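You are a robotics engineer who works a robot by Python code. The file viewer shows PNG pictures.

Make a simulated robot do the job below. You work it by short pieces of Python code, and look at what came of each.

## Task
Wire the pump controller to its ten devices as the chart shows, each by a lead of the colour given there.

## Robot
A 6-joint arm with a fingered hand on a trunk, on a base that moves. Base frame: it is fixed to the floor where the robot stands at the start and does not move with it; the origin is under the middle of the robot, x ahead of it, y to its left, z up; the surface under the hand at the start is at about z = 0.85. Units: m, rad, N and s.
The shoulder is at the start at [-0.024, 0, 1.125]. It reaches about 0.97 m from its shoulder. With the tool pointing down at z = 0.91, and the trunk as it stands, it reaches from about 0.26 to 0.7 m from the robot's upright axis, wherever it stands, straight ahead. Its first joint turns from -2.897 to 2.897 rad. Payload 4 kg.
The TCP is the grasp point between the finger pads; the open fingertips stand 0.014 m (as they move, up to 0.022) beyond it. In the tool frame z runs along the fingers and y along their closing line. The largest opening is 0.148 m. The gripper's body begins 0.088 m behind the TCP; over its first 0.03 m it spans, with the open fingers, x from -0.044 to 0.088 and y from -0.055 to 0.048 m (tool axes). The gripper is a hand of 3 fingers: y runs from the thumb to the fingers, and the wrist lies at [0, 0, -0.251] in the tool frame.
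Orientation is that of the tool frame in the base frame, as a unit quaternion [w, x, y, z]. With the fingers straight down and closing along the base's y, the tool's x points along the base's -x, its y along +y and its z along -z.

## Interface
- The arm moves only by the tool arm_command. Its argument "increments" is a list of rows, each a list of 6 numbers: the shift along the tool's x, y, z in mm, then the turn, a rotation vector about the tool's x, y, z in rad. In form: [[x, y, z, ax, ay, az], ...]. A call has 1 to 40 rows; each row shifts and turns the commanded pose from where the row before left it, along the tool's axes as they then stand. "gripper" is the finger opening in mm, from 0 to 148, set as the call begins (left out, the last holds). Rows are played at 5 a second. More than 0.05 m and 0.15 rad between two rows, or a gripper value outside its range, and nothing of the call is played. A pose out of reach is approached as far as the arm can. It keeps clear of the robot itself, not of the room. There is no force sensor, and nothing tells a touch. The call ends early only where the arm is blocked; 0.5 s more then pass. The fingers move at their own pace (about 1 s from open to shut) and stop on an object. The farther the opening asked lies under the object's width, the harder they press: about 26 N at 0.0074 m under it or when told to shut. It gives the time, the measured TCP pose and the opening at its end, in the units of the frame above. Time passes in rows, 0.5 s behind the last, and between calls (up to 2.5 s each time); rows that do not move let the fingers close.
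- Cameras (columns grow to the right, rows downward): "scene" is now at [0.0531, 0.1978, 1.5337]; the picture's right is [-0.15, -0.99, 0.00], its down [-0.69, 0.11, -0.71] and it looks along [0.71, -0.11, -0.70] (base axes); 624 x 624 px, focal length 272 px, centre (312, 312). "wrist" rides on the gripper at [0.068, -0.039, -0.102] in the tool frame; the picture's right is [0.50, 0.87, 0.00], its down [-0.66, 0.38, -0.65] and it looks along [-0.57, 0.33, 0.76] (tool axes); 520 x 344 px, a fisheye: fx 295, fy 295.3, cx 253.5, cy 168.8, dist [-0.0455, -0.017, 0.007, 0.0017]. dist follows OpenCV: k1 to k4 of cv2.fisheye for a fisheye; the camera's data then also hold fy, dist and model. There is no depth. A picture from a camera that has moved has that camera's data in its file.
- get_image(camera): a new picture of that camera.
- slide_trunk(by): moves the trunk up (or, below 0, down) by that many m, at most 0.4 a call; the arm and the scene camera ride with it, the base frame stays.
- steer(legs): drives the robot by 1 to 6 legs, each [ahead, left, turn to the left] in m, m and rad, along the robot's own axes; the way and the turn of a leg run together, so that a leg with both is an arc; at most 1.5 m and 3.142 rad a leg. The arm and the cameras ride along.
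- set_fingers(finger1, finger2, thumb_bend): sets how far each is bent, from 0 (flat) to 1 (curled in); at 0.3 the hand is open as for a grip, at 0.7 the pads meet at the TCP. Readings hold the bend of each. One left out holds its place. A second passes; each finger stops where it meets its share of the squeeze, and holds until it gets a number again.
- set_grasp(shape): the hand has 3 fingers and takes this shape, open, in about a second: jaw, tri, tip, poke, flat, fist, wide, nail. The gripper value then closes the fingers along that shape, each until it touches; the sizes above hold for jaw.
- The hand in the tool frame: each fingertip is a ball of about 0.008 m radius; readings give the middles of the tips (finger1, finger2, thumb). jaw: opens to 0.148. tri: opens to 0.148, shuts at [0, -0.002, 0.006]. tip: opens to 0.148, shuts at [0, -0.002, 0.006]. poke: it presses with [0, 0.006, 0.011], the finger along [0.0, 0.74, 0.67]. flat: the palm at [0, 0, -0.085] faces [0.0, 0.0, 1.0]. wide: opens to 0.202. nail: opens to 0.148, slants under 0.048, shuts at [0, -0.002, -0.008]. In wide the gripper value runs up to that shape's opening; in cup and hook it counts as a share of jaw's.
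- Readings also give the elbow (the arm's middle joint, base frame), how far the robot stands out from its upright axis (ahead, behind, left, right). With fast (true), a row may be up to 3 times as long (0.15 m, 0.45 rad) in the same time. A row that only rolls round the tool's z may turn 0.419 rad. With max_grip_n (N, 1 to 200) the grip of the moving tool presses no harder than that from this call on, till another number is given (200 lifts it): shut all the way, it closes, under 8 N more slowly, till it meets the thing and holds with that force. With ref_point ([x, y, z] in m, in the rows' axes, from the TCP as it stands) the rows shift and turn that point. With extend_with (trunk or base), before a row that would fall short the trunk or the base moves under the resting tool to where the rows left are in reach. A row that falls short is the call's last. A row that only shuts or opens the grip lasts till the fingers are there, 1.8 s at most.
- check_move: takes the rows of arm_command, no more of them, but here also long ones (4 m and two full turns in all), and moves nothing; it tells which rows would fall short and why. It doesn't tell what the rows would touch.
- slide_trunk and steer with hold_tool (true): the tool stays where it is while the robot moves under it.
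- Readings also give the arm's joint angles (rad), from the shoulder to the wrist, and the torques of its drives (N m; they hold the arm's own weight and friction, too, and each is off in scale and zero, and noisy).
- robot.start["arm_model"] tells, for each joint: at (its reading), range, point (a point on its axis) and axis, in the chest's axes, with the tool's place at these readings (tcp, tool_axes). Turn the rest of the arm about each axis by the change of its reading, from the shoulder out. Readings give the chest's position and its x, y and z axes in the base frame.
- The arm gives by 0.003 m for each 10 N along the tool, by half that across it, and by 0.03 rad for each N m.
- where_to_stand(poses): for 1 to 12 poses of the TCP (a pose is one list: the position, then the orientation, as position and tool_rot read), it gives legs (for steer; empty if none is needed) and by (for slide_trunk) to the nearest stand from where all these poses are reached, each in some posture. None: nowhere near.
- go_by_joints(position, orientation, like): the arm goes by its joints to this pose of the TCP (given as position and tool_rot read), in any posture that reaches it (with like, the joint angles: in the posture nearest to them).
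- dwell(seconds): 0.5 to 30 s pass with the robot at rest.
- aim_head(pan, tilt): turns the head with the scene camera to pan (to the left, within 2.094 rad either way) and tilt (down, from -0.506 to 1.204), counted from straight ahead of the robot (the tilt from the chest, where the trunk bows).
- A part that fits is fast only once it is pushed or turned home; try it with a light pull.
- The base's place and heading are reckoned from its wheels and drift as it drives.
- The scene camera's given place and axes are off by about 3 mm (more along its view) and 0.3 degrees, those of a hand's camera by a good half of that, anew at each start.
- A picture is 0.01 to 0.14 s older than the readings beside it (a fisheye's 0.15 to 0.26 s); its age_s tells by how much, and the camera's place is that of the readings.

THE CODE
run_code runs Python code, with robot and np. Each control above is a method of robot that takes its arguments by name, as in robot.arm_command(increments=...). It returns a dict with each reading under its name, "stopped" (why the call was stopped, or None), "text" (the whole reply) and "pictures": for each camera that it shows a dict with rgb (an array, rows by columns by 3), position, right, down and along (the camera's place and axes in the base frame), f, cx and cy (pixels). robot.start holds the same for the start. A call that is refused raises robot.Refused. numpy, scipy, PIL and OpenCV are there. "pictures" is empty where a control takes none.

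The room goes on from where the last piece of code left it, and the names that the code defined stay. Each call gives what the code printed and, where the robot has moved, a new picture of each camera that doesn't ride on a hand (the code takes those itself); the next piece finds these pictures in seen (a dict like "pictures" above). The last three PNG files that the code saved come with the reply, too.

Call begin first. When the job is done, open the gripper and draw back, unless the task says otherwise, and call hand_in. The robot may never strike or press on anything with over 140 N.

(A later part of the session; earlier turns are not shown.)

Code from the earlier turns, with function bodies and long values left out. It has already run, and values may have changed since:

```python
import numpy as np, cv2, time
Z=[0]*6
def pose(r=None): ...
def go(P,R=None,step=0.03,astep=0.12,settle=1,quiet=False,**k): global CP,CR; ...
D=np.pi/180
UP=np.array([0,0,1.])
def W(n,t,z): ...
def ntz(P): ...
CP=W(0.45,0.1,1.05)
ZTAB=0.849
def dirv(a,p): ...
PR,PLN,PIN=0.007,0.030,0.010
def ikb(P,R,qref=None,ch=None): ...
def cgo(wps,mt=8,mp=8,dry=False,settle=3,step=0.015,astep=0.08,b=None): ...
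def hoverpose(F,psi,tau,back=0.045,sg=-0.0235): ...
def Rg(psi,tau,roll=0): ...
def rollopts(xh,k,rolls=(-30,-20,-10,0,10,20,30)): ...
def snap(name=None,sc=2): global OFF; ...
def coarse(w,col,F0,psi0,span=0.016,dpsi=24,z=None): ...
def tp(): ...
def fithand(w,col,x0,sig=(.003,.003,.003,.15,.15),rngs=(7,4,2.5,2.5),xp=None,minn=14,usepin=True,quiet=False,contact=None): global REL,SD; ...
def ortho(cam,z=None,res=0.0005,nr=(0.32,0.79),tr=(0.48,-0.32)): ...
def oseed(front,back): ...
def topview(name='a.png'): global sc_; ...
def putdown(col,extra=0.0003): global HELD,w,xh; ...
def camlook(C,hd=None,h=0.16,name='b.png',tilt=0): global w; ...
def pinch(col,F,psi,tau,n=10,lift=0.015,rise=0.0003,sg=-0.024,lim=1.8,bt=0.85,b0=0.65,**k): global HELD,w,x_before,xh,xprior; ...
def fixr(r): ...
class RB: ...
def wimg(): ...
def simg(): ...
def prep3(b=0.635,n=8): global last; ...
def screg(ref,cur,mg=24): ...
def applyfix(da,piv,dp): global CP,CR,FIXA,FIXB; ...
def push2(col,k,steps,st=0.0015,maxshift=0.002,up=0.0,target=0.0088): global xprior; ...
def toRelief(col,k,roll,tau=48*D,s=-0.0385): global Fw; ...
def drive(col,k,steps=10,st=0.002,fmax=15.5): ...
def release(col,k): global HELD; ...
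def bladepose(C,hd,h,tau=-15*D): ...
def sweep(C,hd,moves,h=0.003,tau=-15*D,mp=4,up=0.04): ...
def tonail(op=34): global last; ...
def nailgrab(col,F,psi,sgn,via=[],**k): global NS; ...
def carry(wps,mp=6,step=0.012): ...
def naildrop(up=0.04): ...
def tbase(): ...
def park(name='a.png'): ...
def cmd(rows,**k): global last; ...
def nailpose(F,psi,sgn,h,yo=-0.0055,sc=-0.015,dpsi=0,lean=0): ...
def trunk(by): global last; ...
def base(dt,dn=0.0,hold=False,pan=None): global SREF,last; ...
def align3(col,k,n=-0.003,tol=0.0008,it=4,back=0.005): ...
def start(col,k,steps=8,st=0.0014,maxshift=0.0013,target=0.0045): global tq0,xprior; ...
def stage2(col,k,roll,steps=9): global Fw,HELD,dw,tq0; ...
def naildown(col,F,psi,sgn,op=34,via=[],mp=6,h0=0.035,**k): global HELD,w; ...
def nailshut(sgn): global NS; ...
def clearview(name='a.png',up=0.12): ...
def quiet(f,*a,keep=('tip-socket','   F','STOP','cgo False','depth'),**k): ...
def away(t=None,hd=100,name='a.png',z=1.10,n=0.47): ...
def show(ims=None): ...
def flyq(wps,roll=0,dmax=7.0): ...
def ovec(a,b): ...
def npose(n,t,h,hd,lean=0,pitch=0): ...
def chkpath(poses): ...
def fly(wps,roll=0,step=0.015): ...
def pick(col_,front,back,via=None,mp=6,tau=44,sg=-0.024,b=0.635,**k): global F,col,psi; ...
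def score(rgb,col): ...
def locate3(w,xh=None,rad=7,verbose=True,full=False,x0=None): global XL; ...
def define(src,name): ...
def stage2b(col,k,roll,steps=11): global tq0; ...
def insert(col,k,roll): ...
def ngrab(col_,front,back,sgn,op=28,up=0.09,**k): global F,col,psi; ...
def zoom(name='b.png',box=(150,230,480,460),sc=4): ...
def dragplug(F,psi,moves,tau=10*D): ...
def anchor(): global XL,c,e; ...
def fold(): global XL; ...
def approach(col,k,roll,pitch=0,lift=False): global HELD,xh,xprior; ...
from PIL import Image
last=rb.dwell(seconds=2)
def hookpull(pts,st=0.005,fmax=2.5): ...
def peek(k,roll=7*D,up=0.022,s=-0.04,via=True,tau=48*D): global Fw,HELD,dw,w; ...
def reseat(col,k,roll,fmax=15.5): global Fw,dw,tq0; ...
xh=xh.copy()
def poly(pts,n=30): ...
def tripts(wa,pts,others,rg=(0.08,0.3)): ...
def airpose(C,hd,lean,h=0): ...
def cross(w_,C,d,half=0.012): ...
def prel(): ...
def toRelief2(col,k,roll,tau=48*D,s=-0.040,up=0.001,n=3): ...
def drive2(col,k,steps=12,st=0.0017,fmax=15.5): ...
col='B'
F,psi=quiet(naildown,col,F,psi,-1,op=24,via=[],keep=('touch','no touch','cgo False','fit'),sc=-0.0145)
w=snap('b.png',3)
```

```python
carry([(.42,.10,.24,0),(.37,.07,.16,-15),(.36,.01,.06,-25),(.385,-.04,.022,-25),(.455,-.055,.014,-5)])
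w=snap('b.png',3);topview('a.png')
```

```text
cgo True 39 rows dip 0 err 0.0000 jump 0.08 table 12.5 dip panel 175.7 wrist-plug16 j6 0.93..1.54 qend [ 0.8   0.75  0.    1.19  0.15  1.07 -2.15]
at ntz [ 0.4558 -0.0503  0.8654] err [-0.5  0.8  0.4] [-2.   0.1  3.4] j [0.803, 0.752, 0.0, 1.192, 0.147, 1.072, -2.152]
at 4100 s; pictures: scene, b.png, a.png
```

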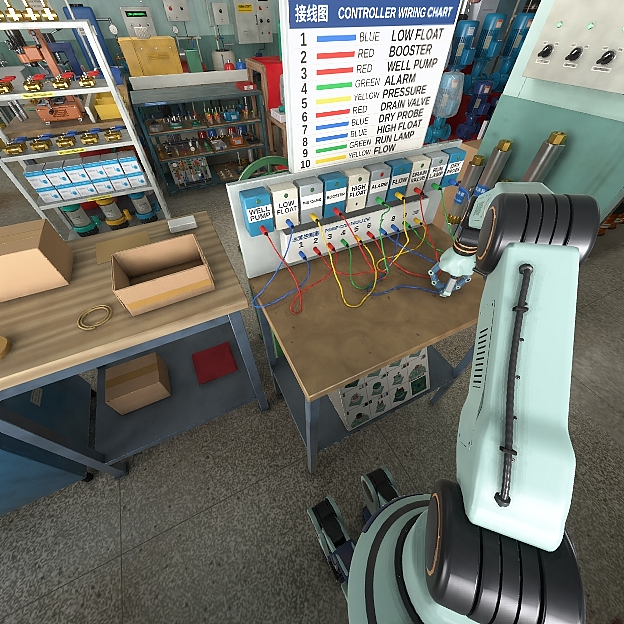

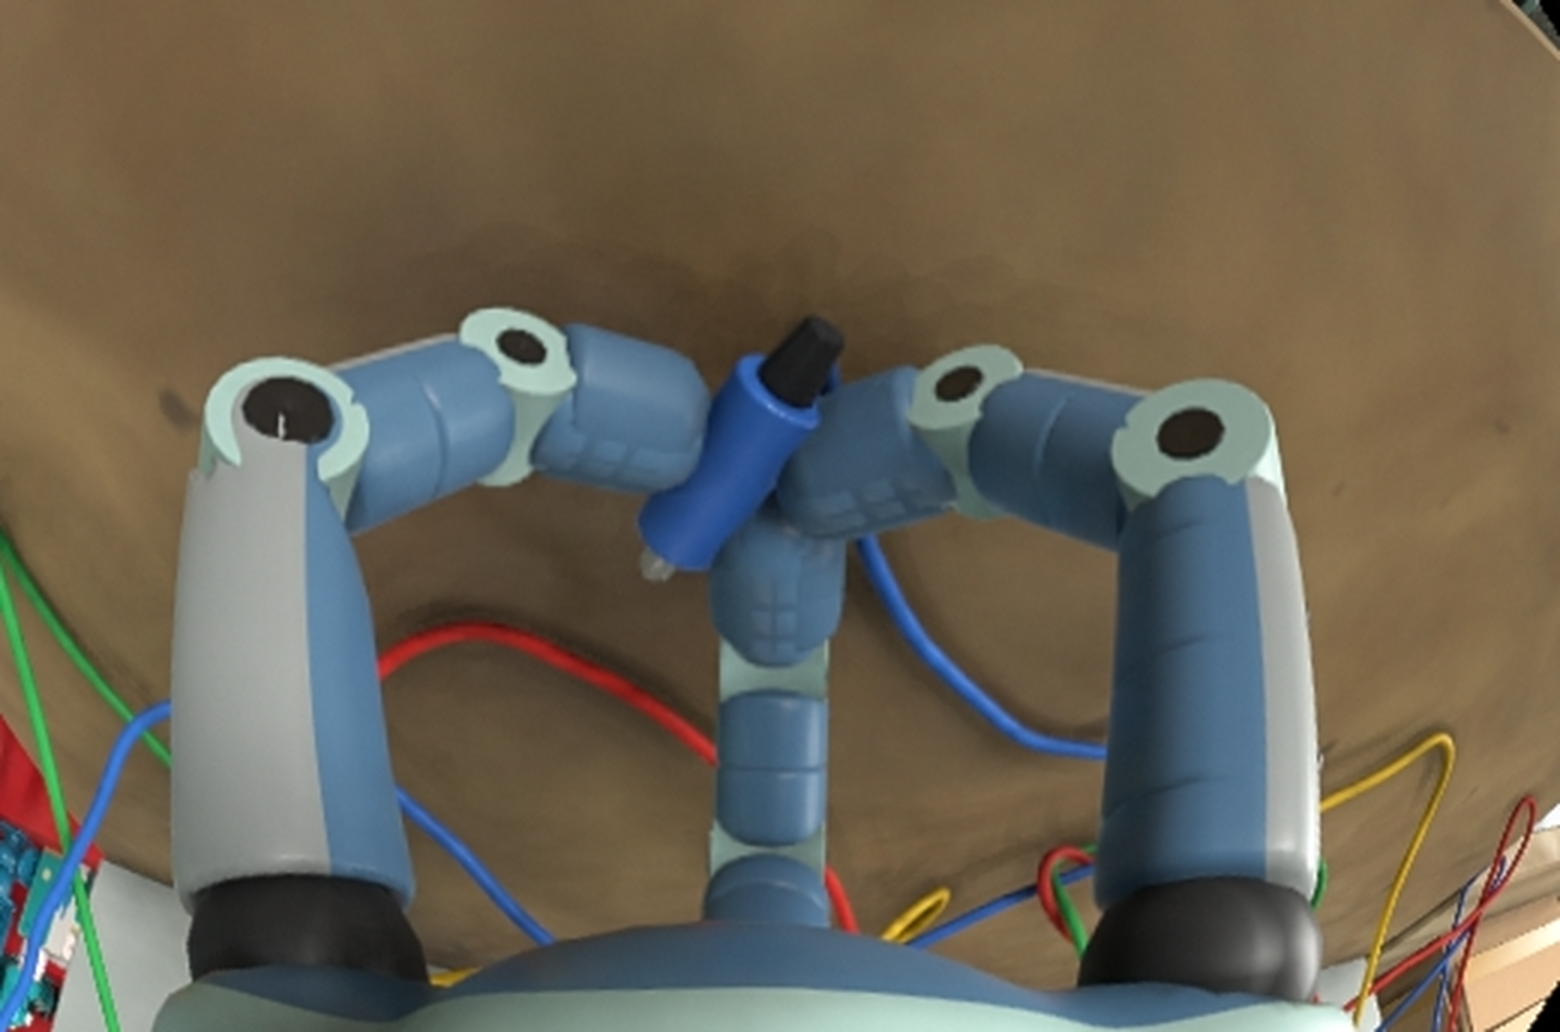

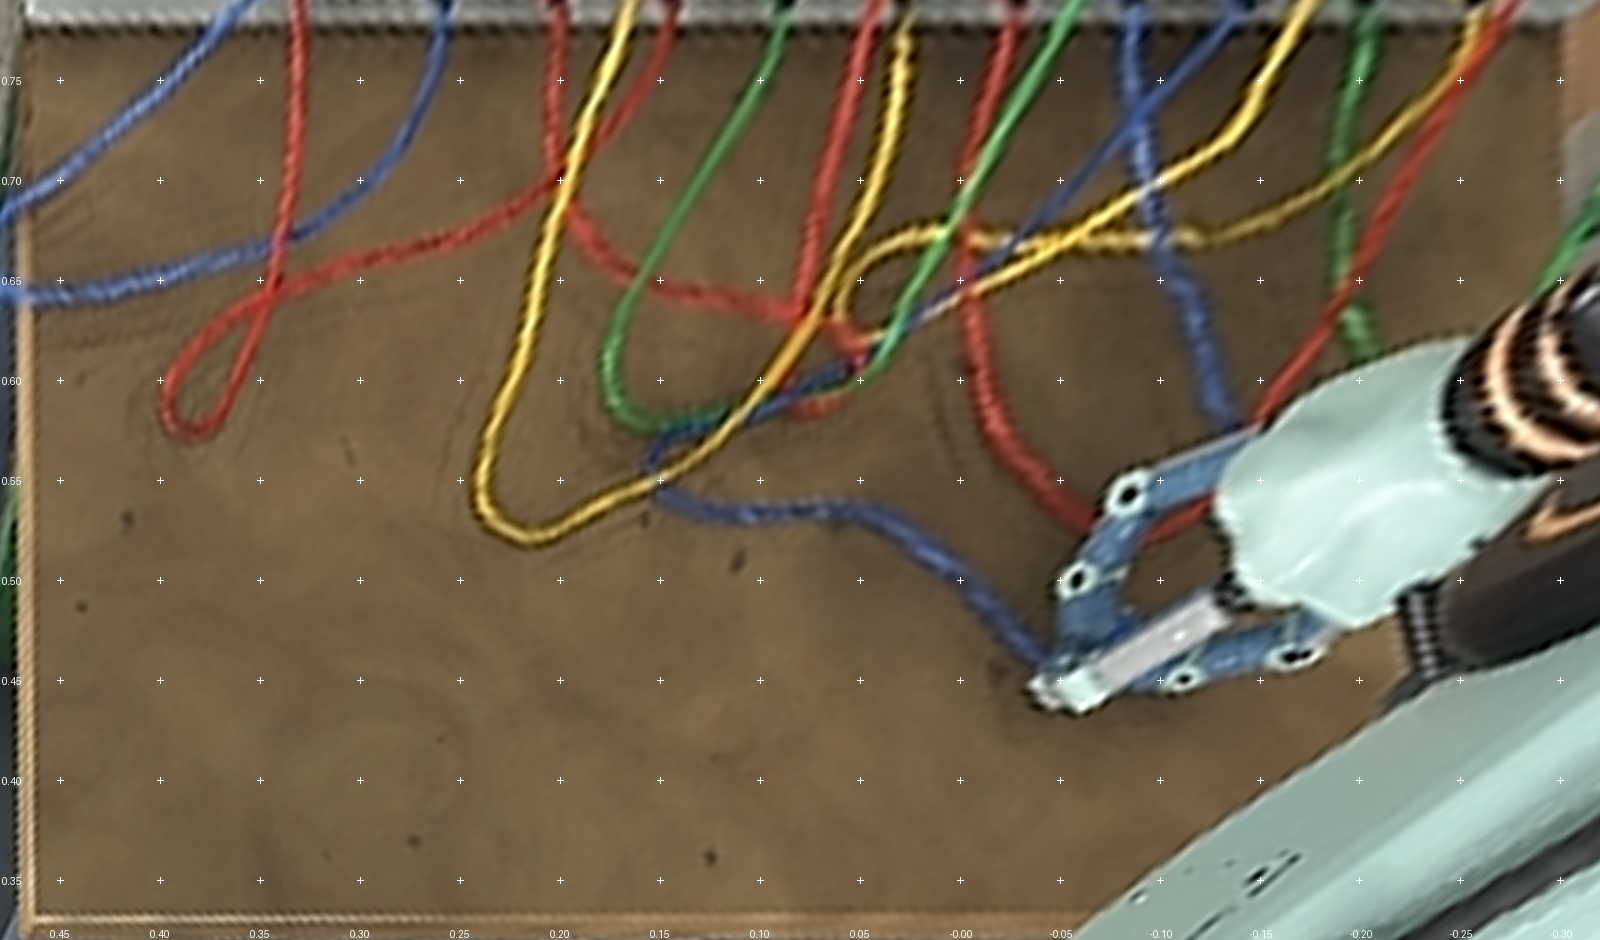

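```python
for n_,t_,hd in[(.42,.37,75),(.43,.38,78),(.40,.34,78),(.45,.39,70),(.42,.37,100)]:
    F_=W(n_,t_,ZTAB+PR)+0.015*dirv(hd*D,0);R=Rg(hd*D,46*D);P=F_-0.024*dirv(hd*D,0)-R@np.array([0,0.009,0.006])+0.004*UP
    q,er=ikb(P,R);q2,e2=ikb(*hoverpose(F_,hd*D,46*D));q3,e3=ikb(*npose(n_,t_,0.014,hd))
    print(n_,t_,hd,'pinch',np.round(q,2),'%.4f'%er,'hover %.4f'%e2,'nail j7 %.2f e%.4f'%(q3[6],e3))
print([ (j['range']) for j in robot.start['arm_model']['joints']] if isinstance(robot.start['arm_model'],dict) and 'joints' in robot.start['arm_model'] else type(robot.start['arm_model']))
```

```text
0.42 0.37 75 pinch [0.54 0.35 0.   2.24 1.22 0.98 0.47] 0.0000 hover 0.0000 nail j7 -2.75 e0.0000
0.43 0.38 78 pinch [0.5  0.37 0.   2.2  1.19 0.99 0.5 ] 0.0000 hover 0.0000 nail j7 -2.77 e0.0000
0.4 0.34 78 pinch [0.63 0.37 0.   2.21 1.11 1.04 0.44] 0.0000 hover 0.0000 nail j7 -2.91 e0.0000
0.45 0.39 70 pinch [0.45 0.34 0.   2.24 1.34 0.91 0.52] 0.0000 hover 0.0000 nail j7 -2.60 e0.0000
0.42 0.37 100 pinch [0.49 0.46 0.   1.97 0.86 1.18 0.49] 0.0000 hover 0.0000 nail j7 3.00 e0.0212
<class 'dict'>
at 4100 s; pictures: none, as the robot has not moved
```

```python
carry([(.41,-.02,.07,0),(.38,.11,.14,25),(.375,.25,.10,55),(.39,.34,.035,72),(.415,.38,.014,77)])
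w=snap('b.png',3);topview('a.png')
```

```text
cgo True 48 rows dip 0 err 0.0000 jump 0.04 table 12.5 dip panel 182.4 pip-plug7 j6 0.62..1.07 qend [ 0.04  0.19  0.    2.14  0.01  0.62 -2.76]
at ntz [0.4119 0.3819 0.8653] err [0.5 0.4 0.3] [ 0.3  2.8 -3.9] j [0.035, 0.195, 0.0, 2.14, 0.01, 0.625, -2.754]
at 4110 s; pictures: scene, b.png, a.png
```

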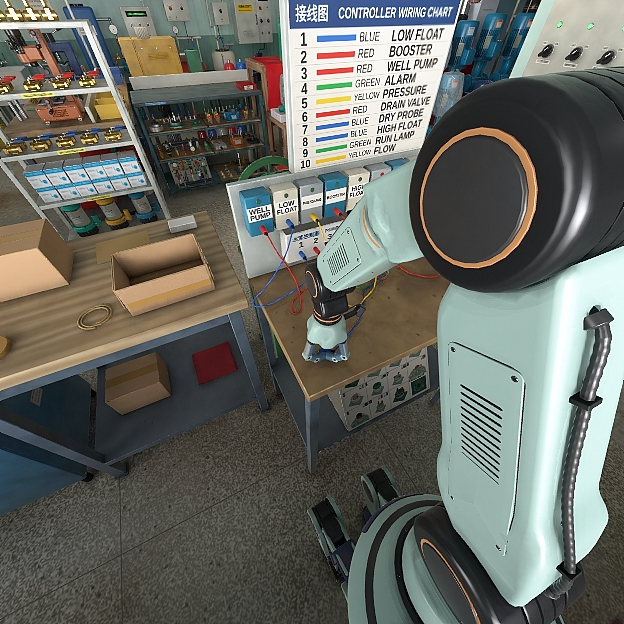

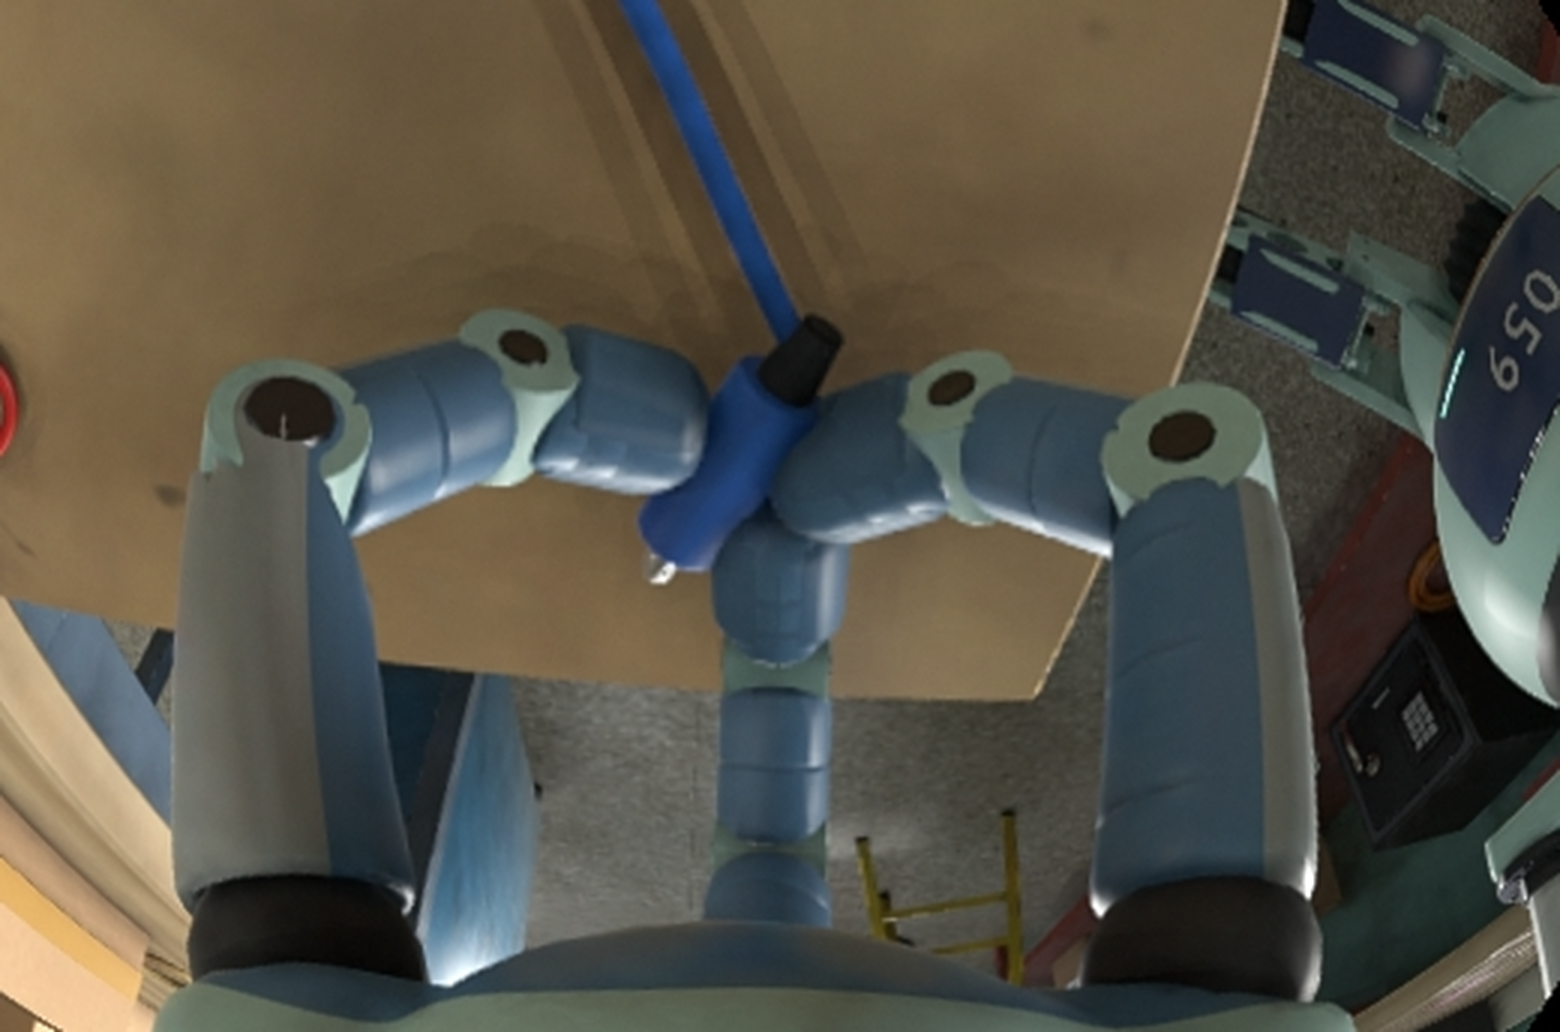

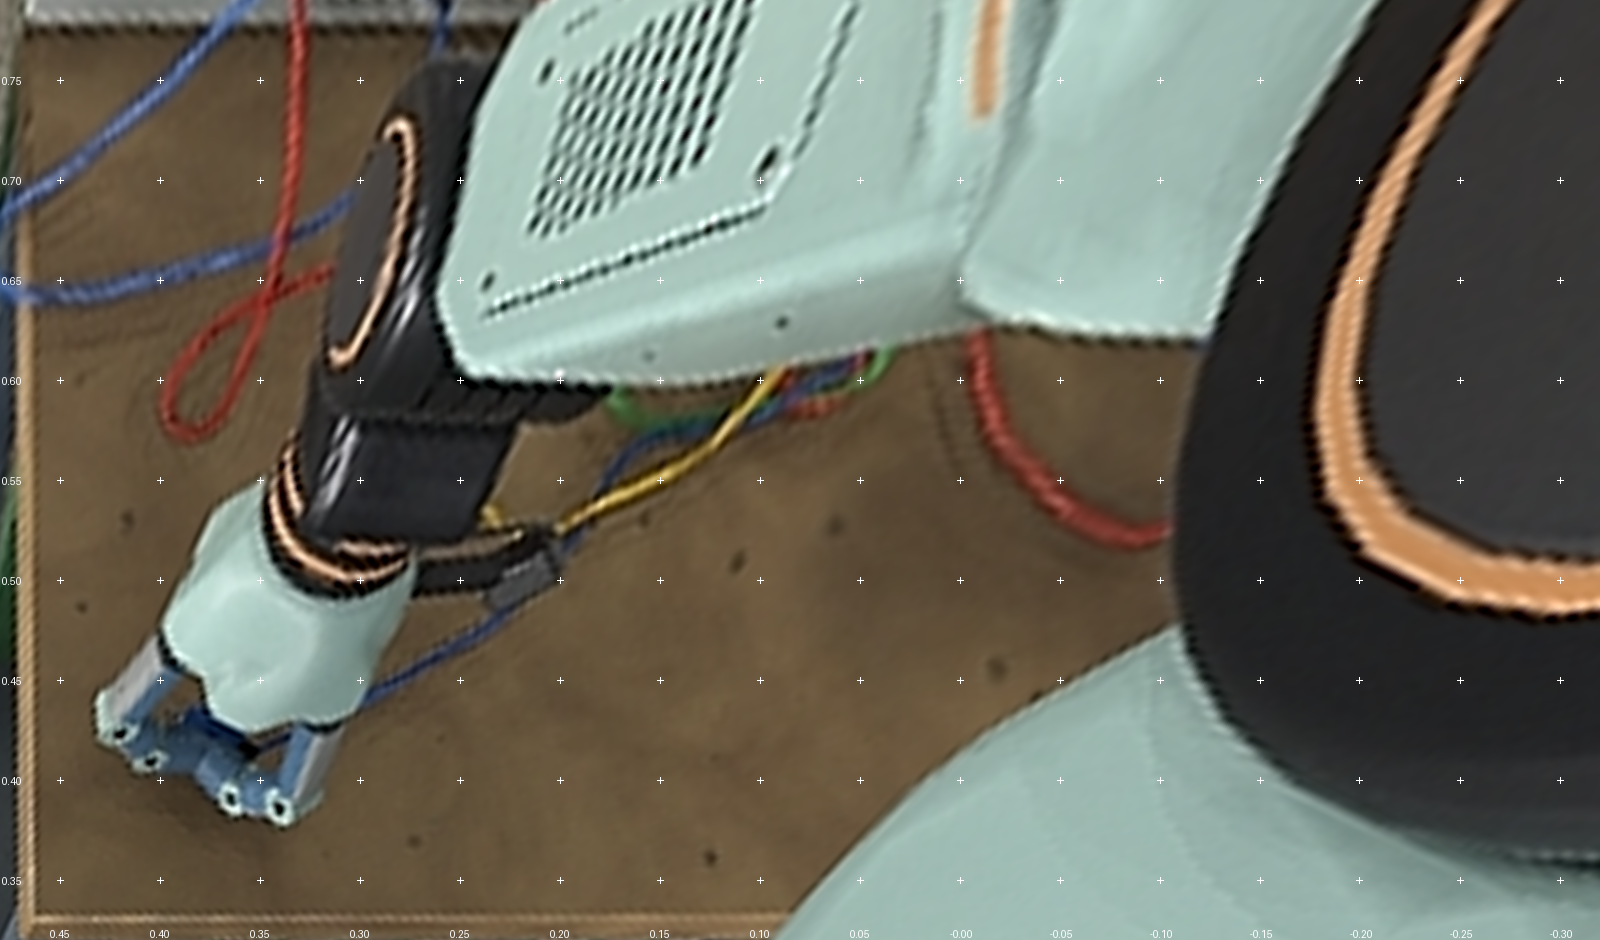

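```python
naildrop(0.07)
w=snap('b.png',3)
F0=(W(.415,.38,ZTAB+PR)+0.015*dirv(77*D,0),77*D)
F0=coarse(w,'B',*F0,dpsi=48);print(ntz(F0[0]),F0[1]/D)
cgo([(W(.41,.36,.96),Rg(290*D,0)),(W(.41,.34,.97),Rg(210*D,0)),(W(.41,.33,.97),Rg(130*D,0))],step=0.03,astep=0.14,b=(0.6,0.6,0.6),settle=0)
prep3()
cgo([(W(.40,.33,.95),Rg(F0[1],30*D))],step=0.02,astep=0.1,settle=2)
w=snap('c.png',3);topview('a.png')
```

```text
coarse 0.73 moved 1.0 mm
[0.4218 0.3944 0.856 ] 89.00000000000001
cgo True 28 rows dip 0 err 0.0000 jump 0.14 table 74.4 dip panel 213.3 cam-plug10 j6 0.79..0.92 qend [0.18 0.02 0.   2.02 0.04 0.92 0.87]
at ntz [0.4107 0.3313 0.9698] err [ 0.5  1.4 -0.2] [ 1.9  0.7 -4.2] j [0.178, 0.019, 0.0, 2.021, 0.044, 0.92, 0.874]
   4129.8 [0.63, 0.63, 1.0] [[17.6, 11.1, 5.7], [-17.9, 11.4, 6.1], [-0.3, 29.5, -39.3]] [-0.37, -12.62, 0.38, -6.65, 0.13, 0.0, 0.03]
cgo True 9 rows dip 0 err 0.0000 jump 0.08 table 81.0 tip panel 199.7 cam-plug11 j6 0.91..1.06 qend [0.51 0.13 0.   2.08 0.69 1.06 0.85]
at ntz [0.3992 0.3312 0.9504] err [-1.1  1.1  0.4] [2.7 3.2 5. ] j [0.504, 0.131, 0.0, 2.075, 0.688, 1.065, 0.846]
at 4132 s; pictures: scene, b.png, c.png, a.png
```

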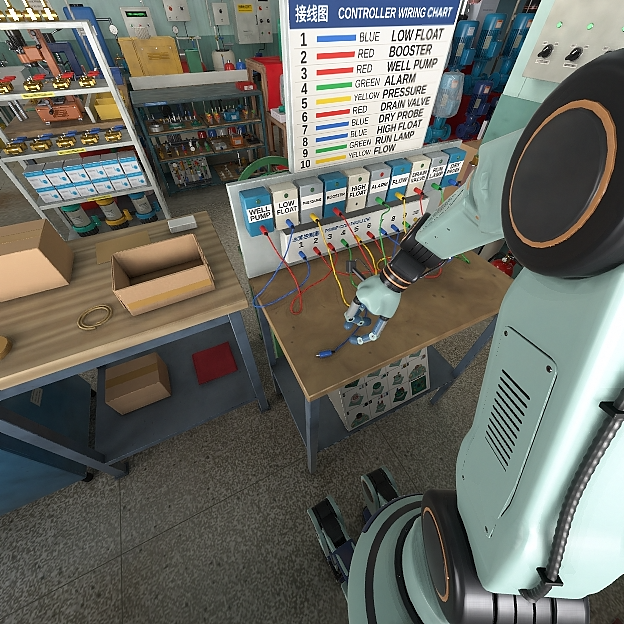

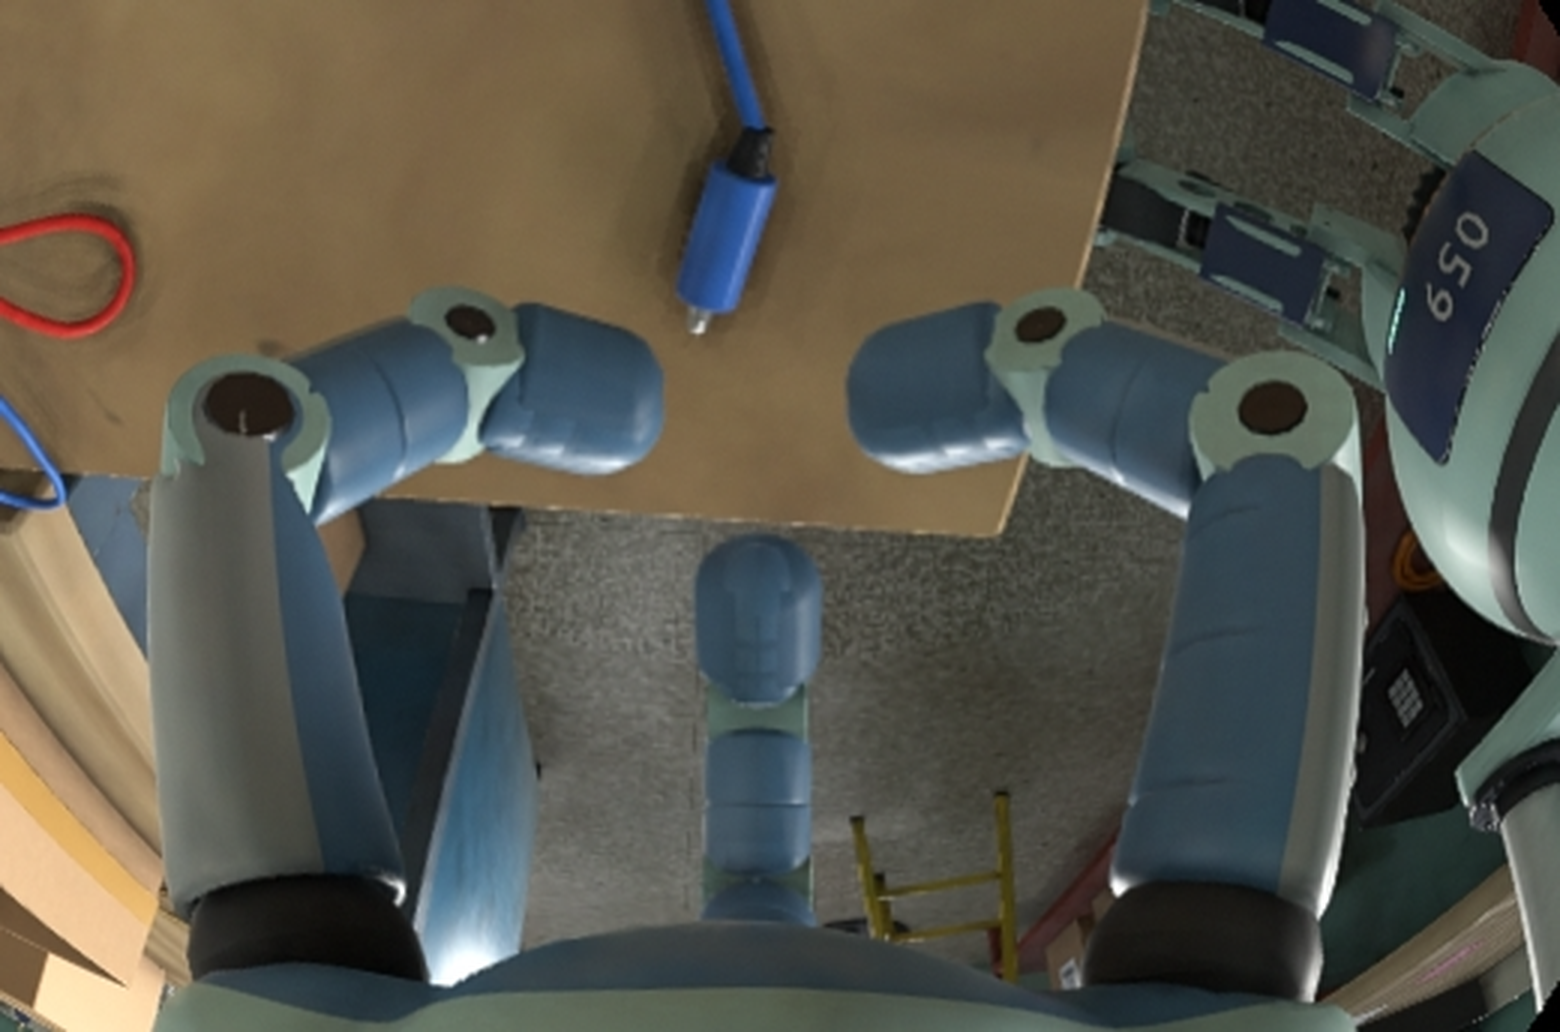

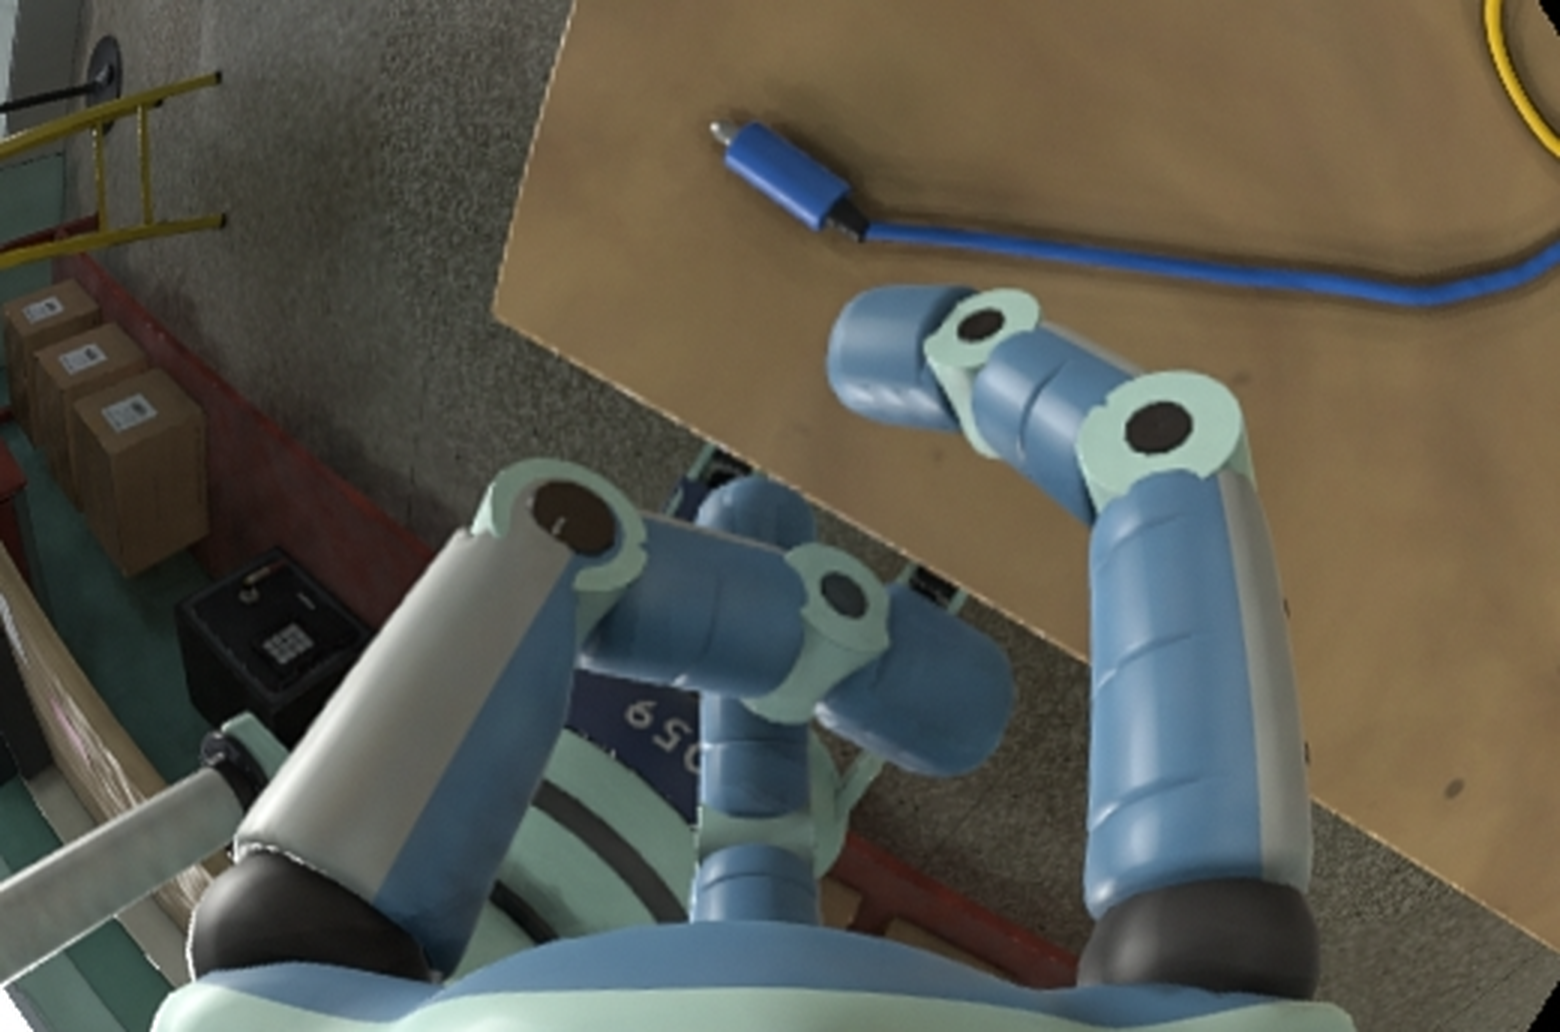

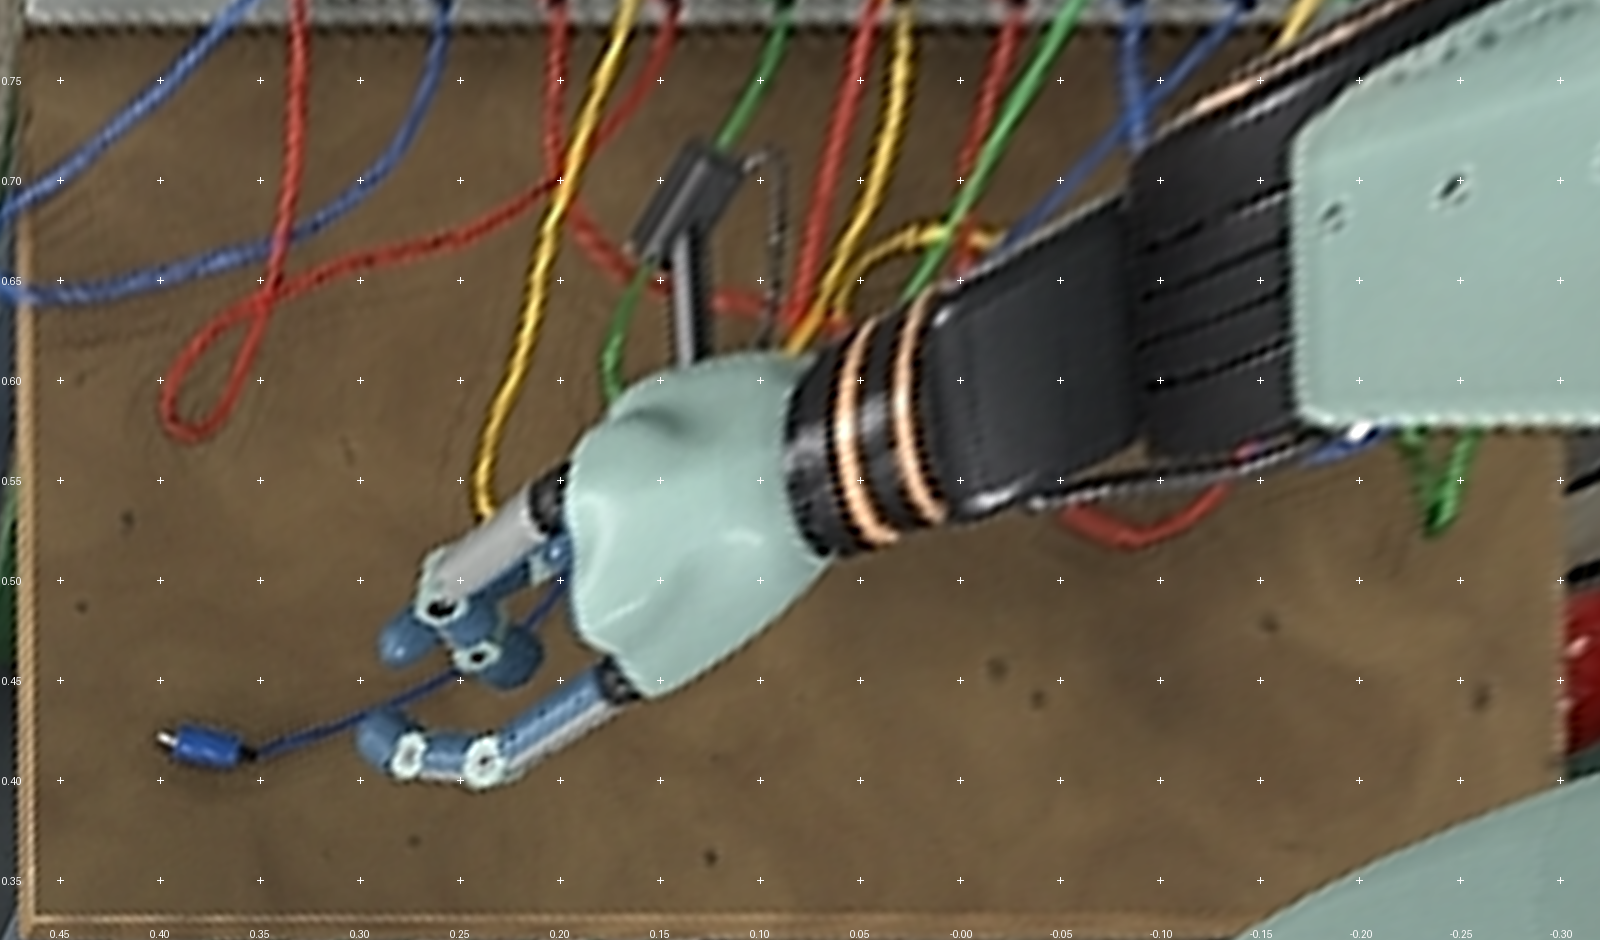

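```python
pick('B',F0,None,via=[],tau=46,sg=-0.0245)
rollopts(xh,14)
```

```text
[0.4218 0.3944 0.856 ] 89.00000000000001
hover 
cgo True 4 rows dip 0 err 0.0000 jump 0.08 table 30.7 tip panel 174.5 cam-plug12 j6 1.08..1.16 qend [0.53 0.38 0.   2.02 0.95 1.16 0.58]
coarse 0.81 moved 1.1 mm
fit ntz [0.4209 0.3924 0.8554] psi 89.5 pitch 0.4 {0: (48, 0.03), 1: (13, 0.03), 3: (8, -0.12), 4: (4, -0.28)}
pinch 
tips rel plug (along,left,up) f1,f2,th [[-23.2, -17.2, 15.3], [-22.7, 18.3, 14.9], [-68.2, 1.3, 33.2]]
tips rel plug (along,left,up) f1,f2,th [[-25.4, -18.1, 10.5], [-26.0, 17.4, 10.1], [-70.9, -1.1, 28.3]]
tips rel plug (along,left,up) f1,f2,th [[-24.4, -17.9, 4.6], [-24.4, 17.6, 4.2], [-69.7, -0.2, 22.5]]
touch after 5.5 mm [ 1.77  0.76 -0.68] z 0.8689
tips rel plug (along,left,up) f1,f2,th [[-22.8, -14.7, 3.7], [-22.1, 14.2, 4.9], [-69.3, 2.1, 19.3]]
depth 5.1 h0 1.0
[[17.3, 5.8, 6.7], [-7.0, 0.9, 1.0], [-0.3, 29.5, -39.3]] [[-21.6, -14.2, 1.4], [-21.9, 10.1, 8.9], [-69.9, 2.7, 20.4]] tau 41.2 yaw 0.7
14 -30: j5 -0.28 j6 0.32/0.24 j7 2.84 e0.000
   -20: j5 0.18 j6 0.43/0.36 j7 2.49 e0.000
   -10: j5 0.45 j6 0.58/0.53 j7 2.35 e0.000
   0: j5 0.63 j6 0.73/0.69 j7 2.30 e0.000
   10: j5 0.76 j6 0.89/0.85 j7 2.31 e0.000
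   20: j5 0.88 j6 1.04/1.00 j7 2.35 e0.000
   30: j5 0.99 j6 1.17/1.14 j7 2.41 e0.000
at 4151 s; pictures: scene, b.png, a.png
```

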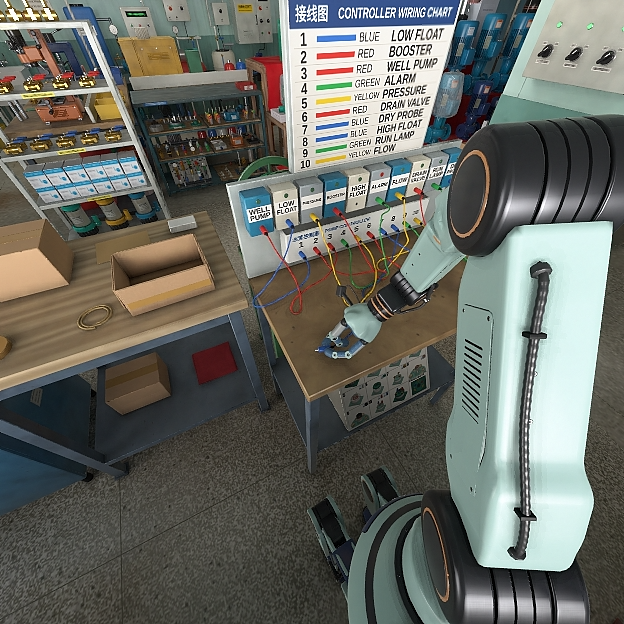

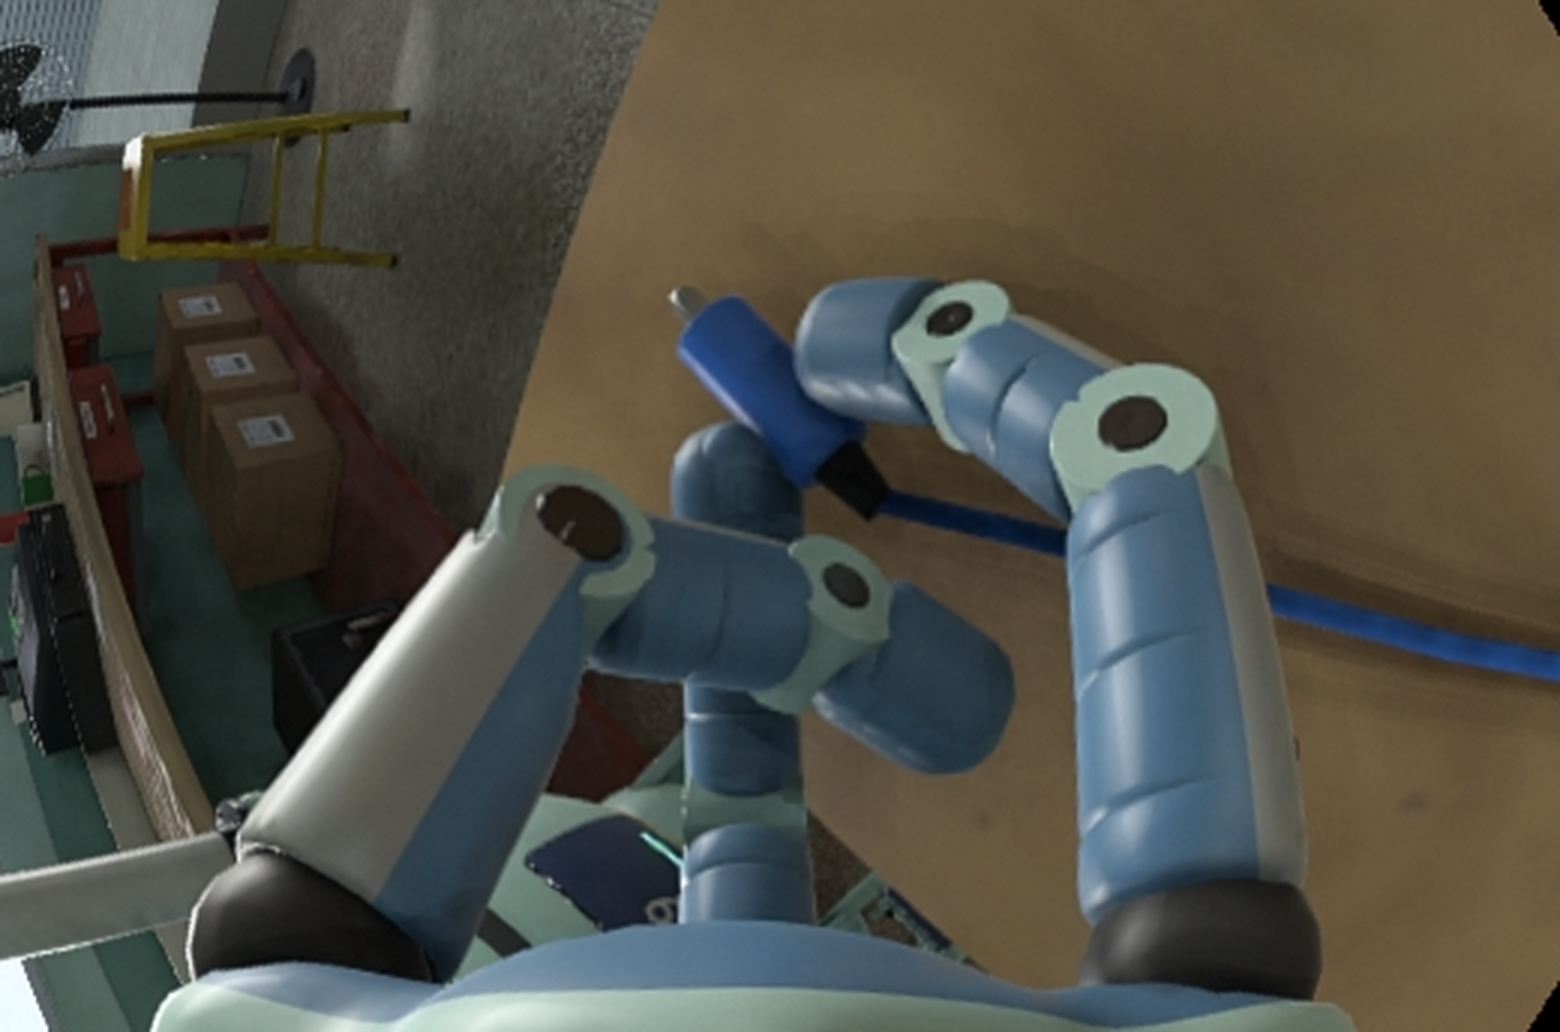

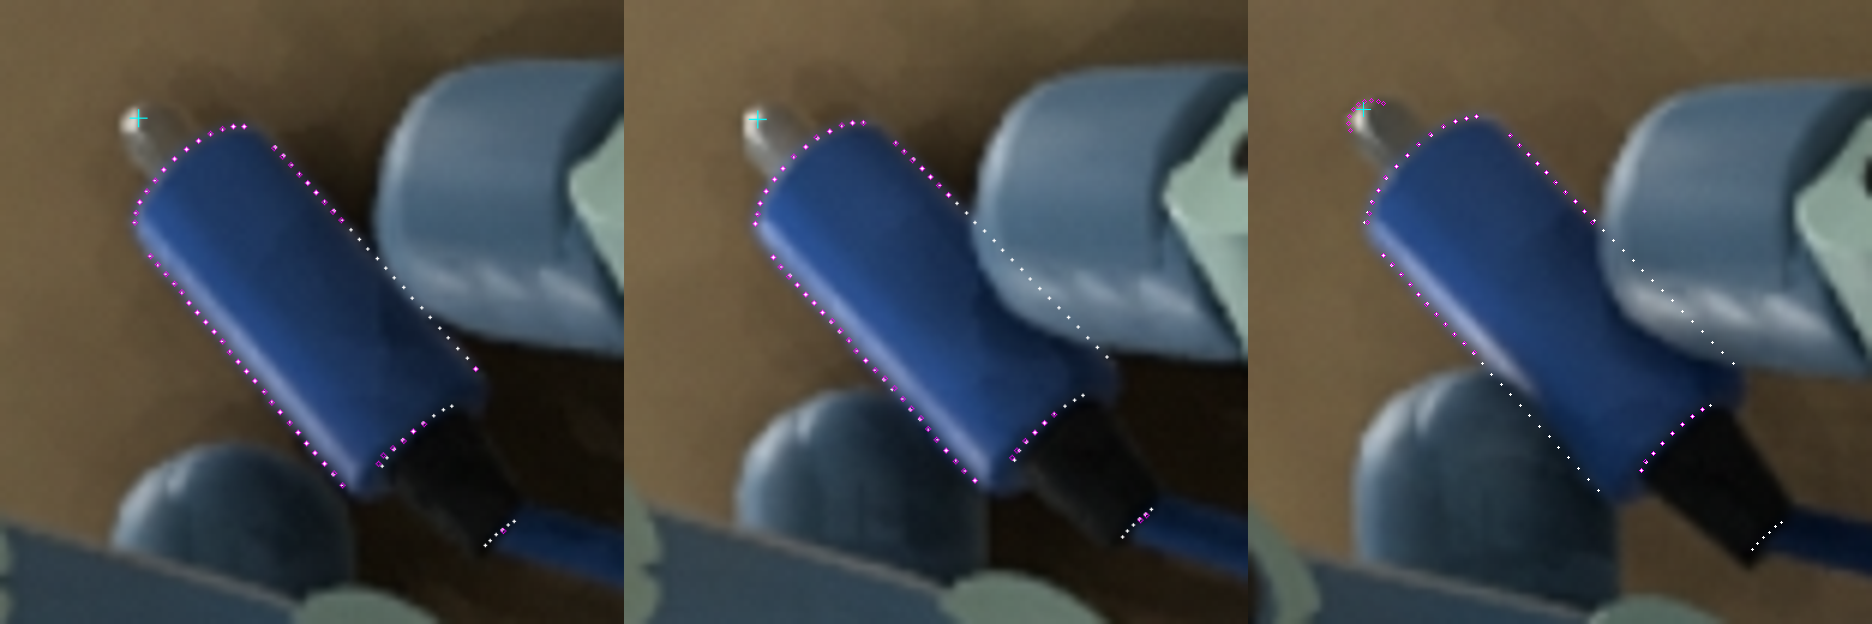

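```python
F,psi=putdown(col)
F,psi=quiet(pinch,col,F,psi,46*D,n=18,bt=0.97,sg=-0.0255,mp=3,keep=('depth','touch','no touch','tips rel','STOP'))
print(tp(),np.round(REL*1000,1).tolist(),'tau %.1f yaw %.1f'%(xh[3]/D,xh[4]/D))
```

```text
bend [0.65, 0.67, 1.0] [[17.3, 5.8, 6.7], [-15.7, 5.9, 0.4], [-0.7, 27.9, -41.9]] 
coarse 0.71 moved 1.4 mm
fit ntz [0.422  0.3918 0.8557] psi 93.6 pitch -0.1 {0: (27, 0.07), 1: (13, -0.02), 3: (4, 0.11), 4: (4, 0.03)}
pinch 
tips rel plug (along,left,up) f1,f2,th [[-25.0, -18.1, 14.5], [-25.5, 18.9, 14.2], [-70.0, 1.0, 32.3]]
tips rel plug (along,left,up) f1,f2,th [[-24.9, -18.2, 9.8], [-25.5, 18.8, 9.5], [-70.0, 0.7, 27.7]]
tips rel plug (along,left,up) f1,f2,th [[-24.9, -18.4, 5.9], [-25.8, 18.6, 5.8], [-71.1, -0.7, 23.5]]
touch after 5.5 mm [ 1.93  1.8  -0.65] z 0.8682
tips rel plug (along,left,up) f1,f2,th [[-25.3, -15.4, 2.2], [-23.8, 13.7, 2.9], [-70.0, 2.6, 18.6]]
depth 5.1 h0 1.8
[[13.0, 4.9, 4.7], [-12.0, 3.9, 3.5], [0.5, 28.1, -41.4]] [[-24.8, -13.7, 4.3], [-25.2, 11.3, 5.9], [-73.4, -1.9, 22.1]] tau 43.1 yaw 0.8
at 4174 s; pictures: scene, b.png, a.png
```

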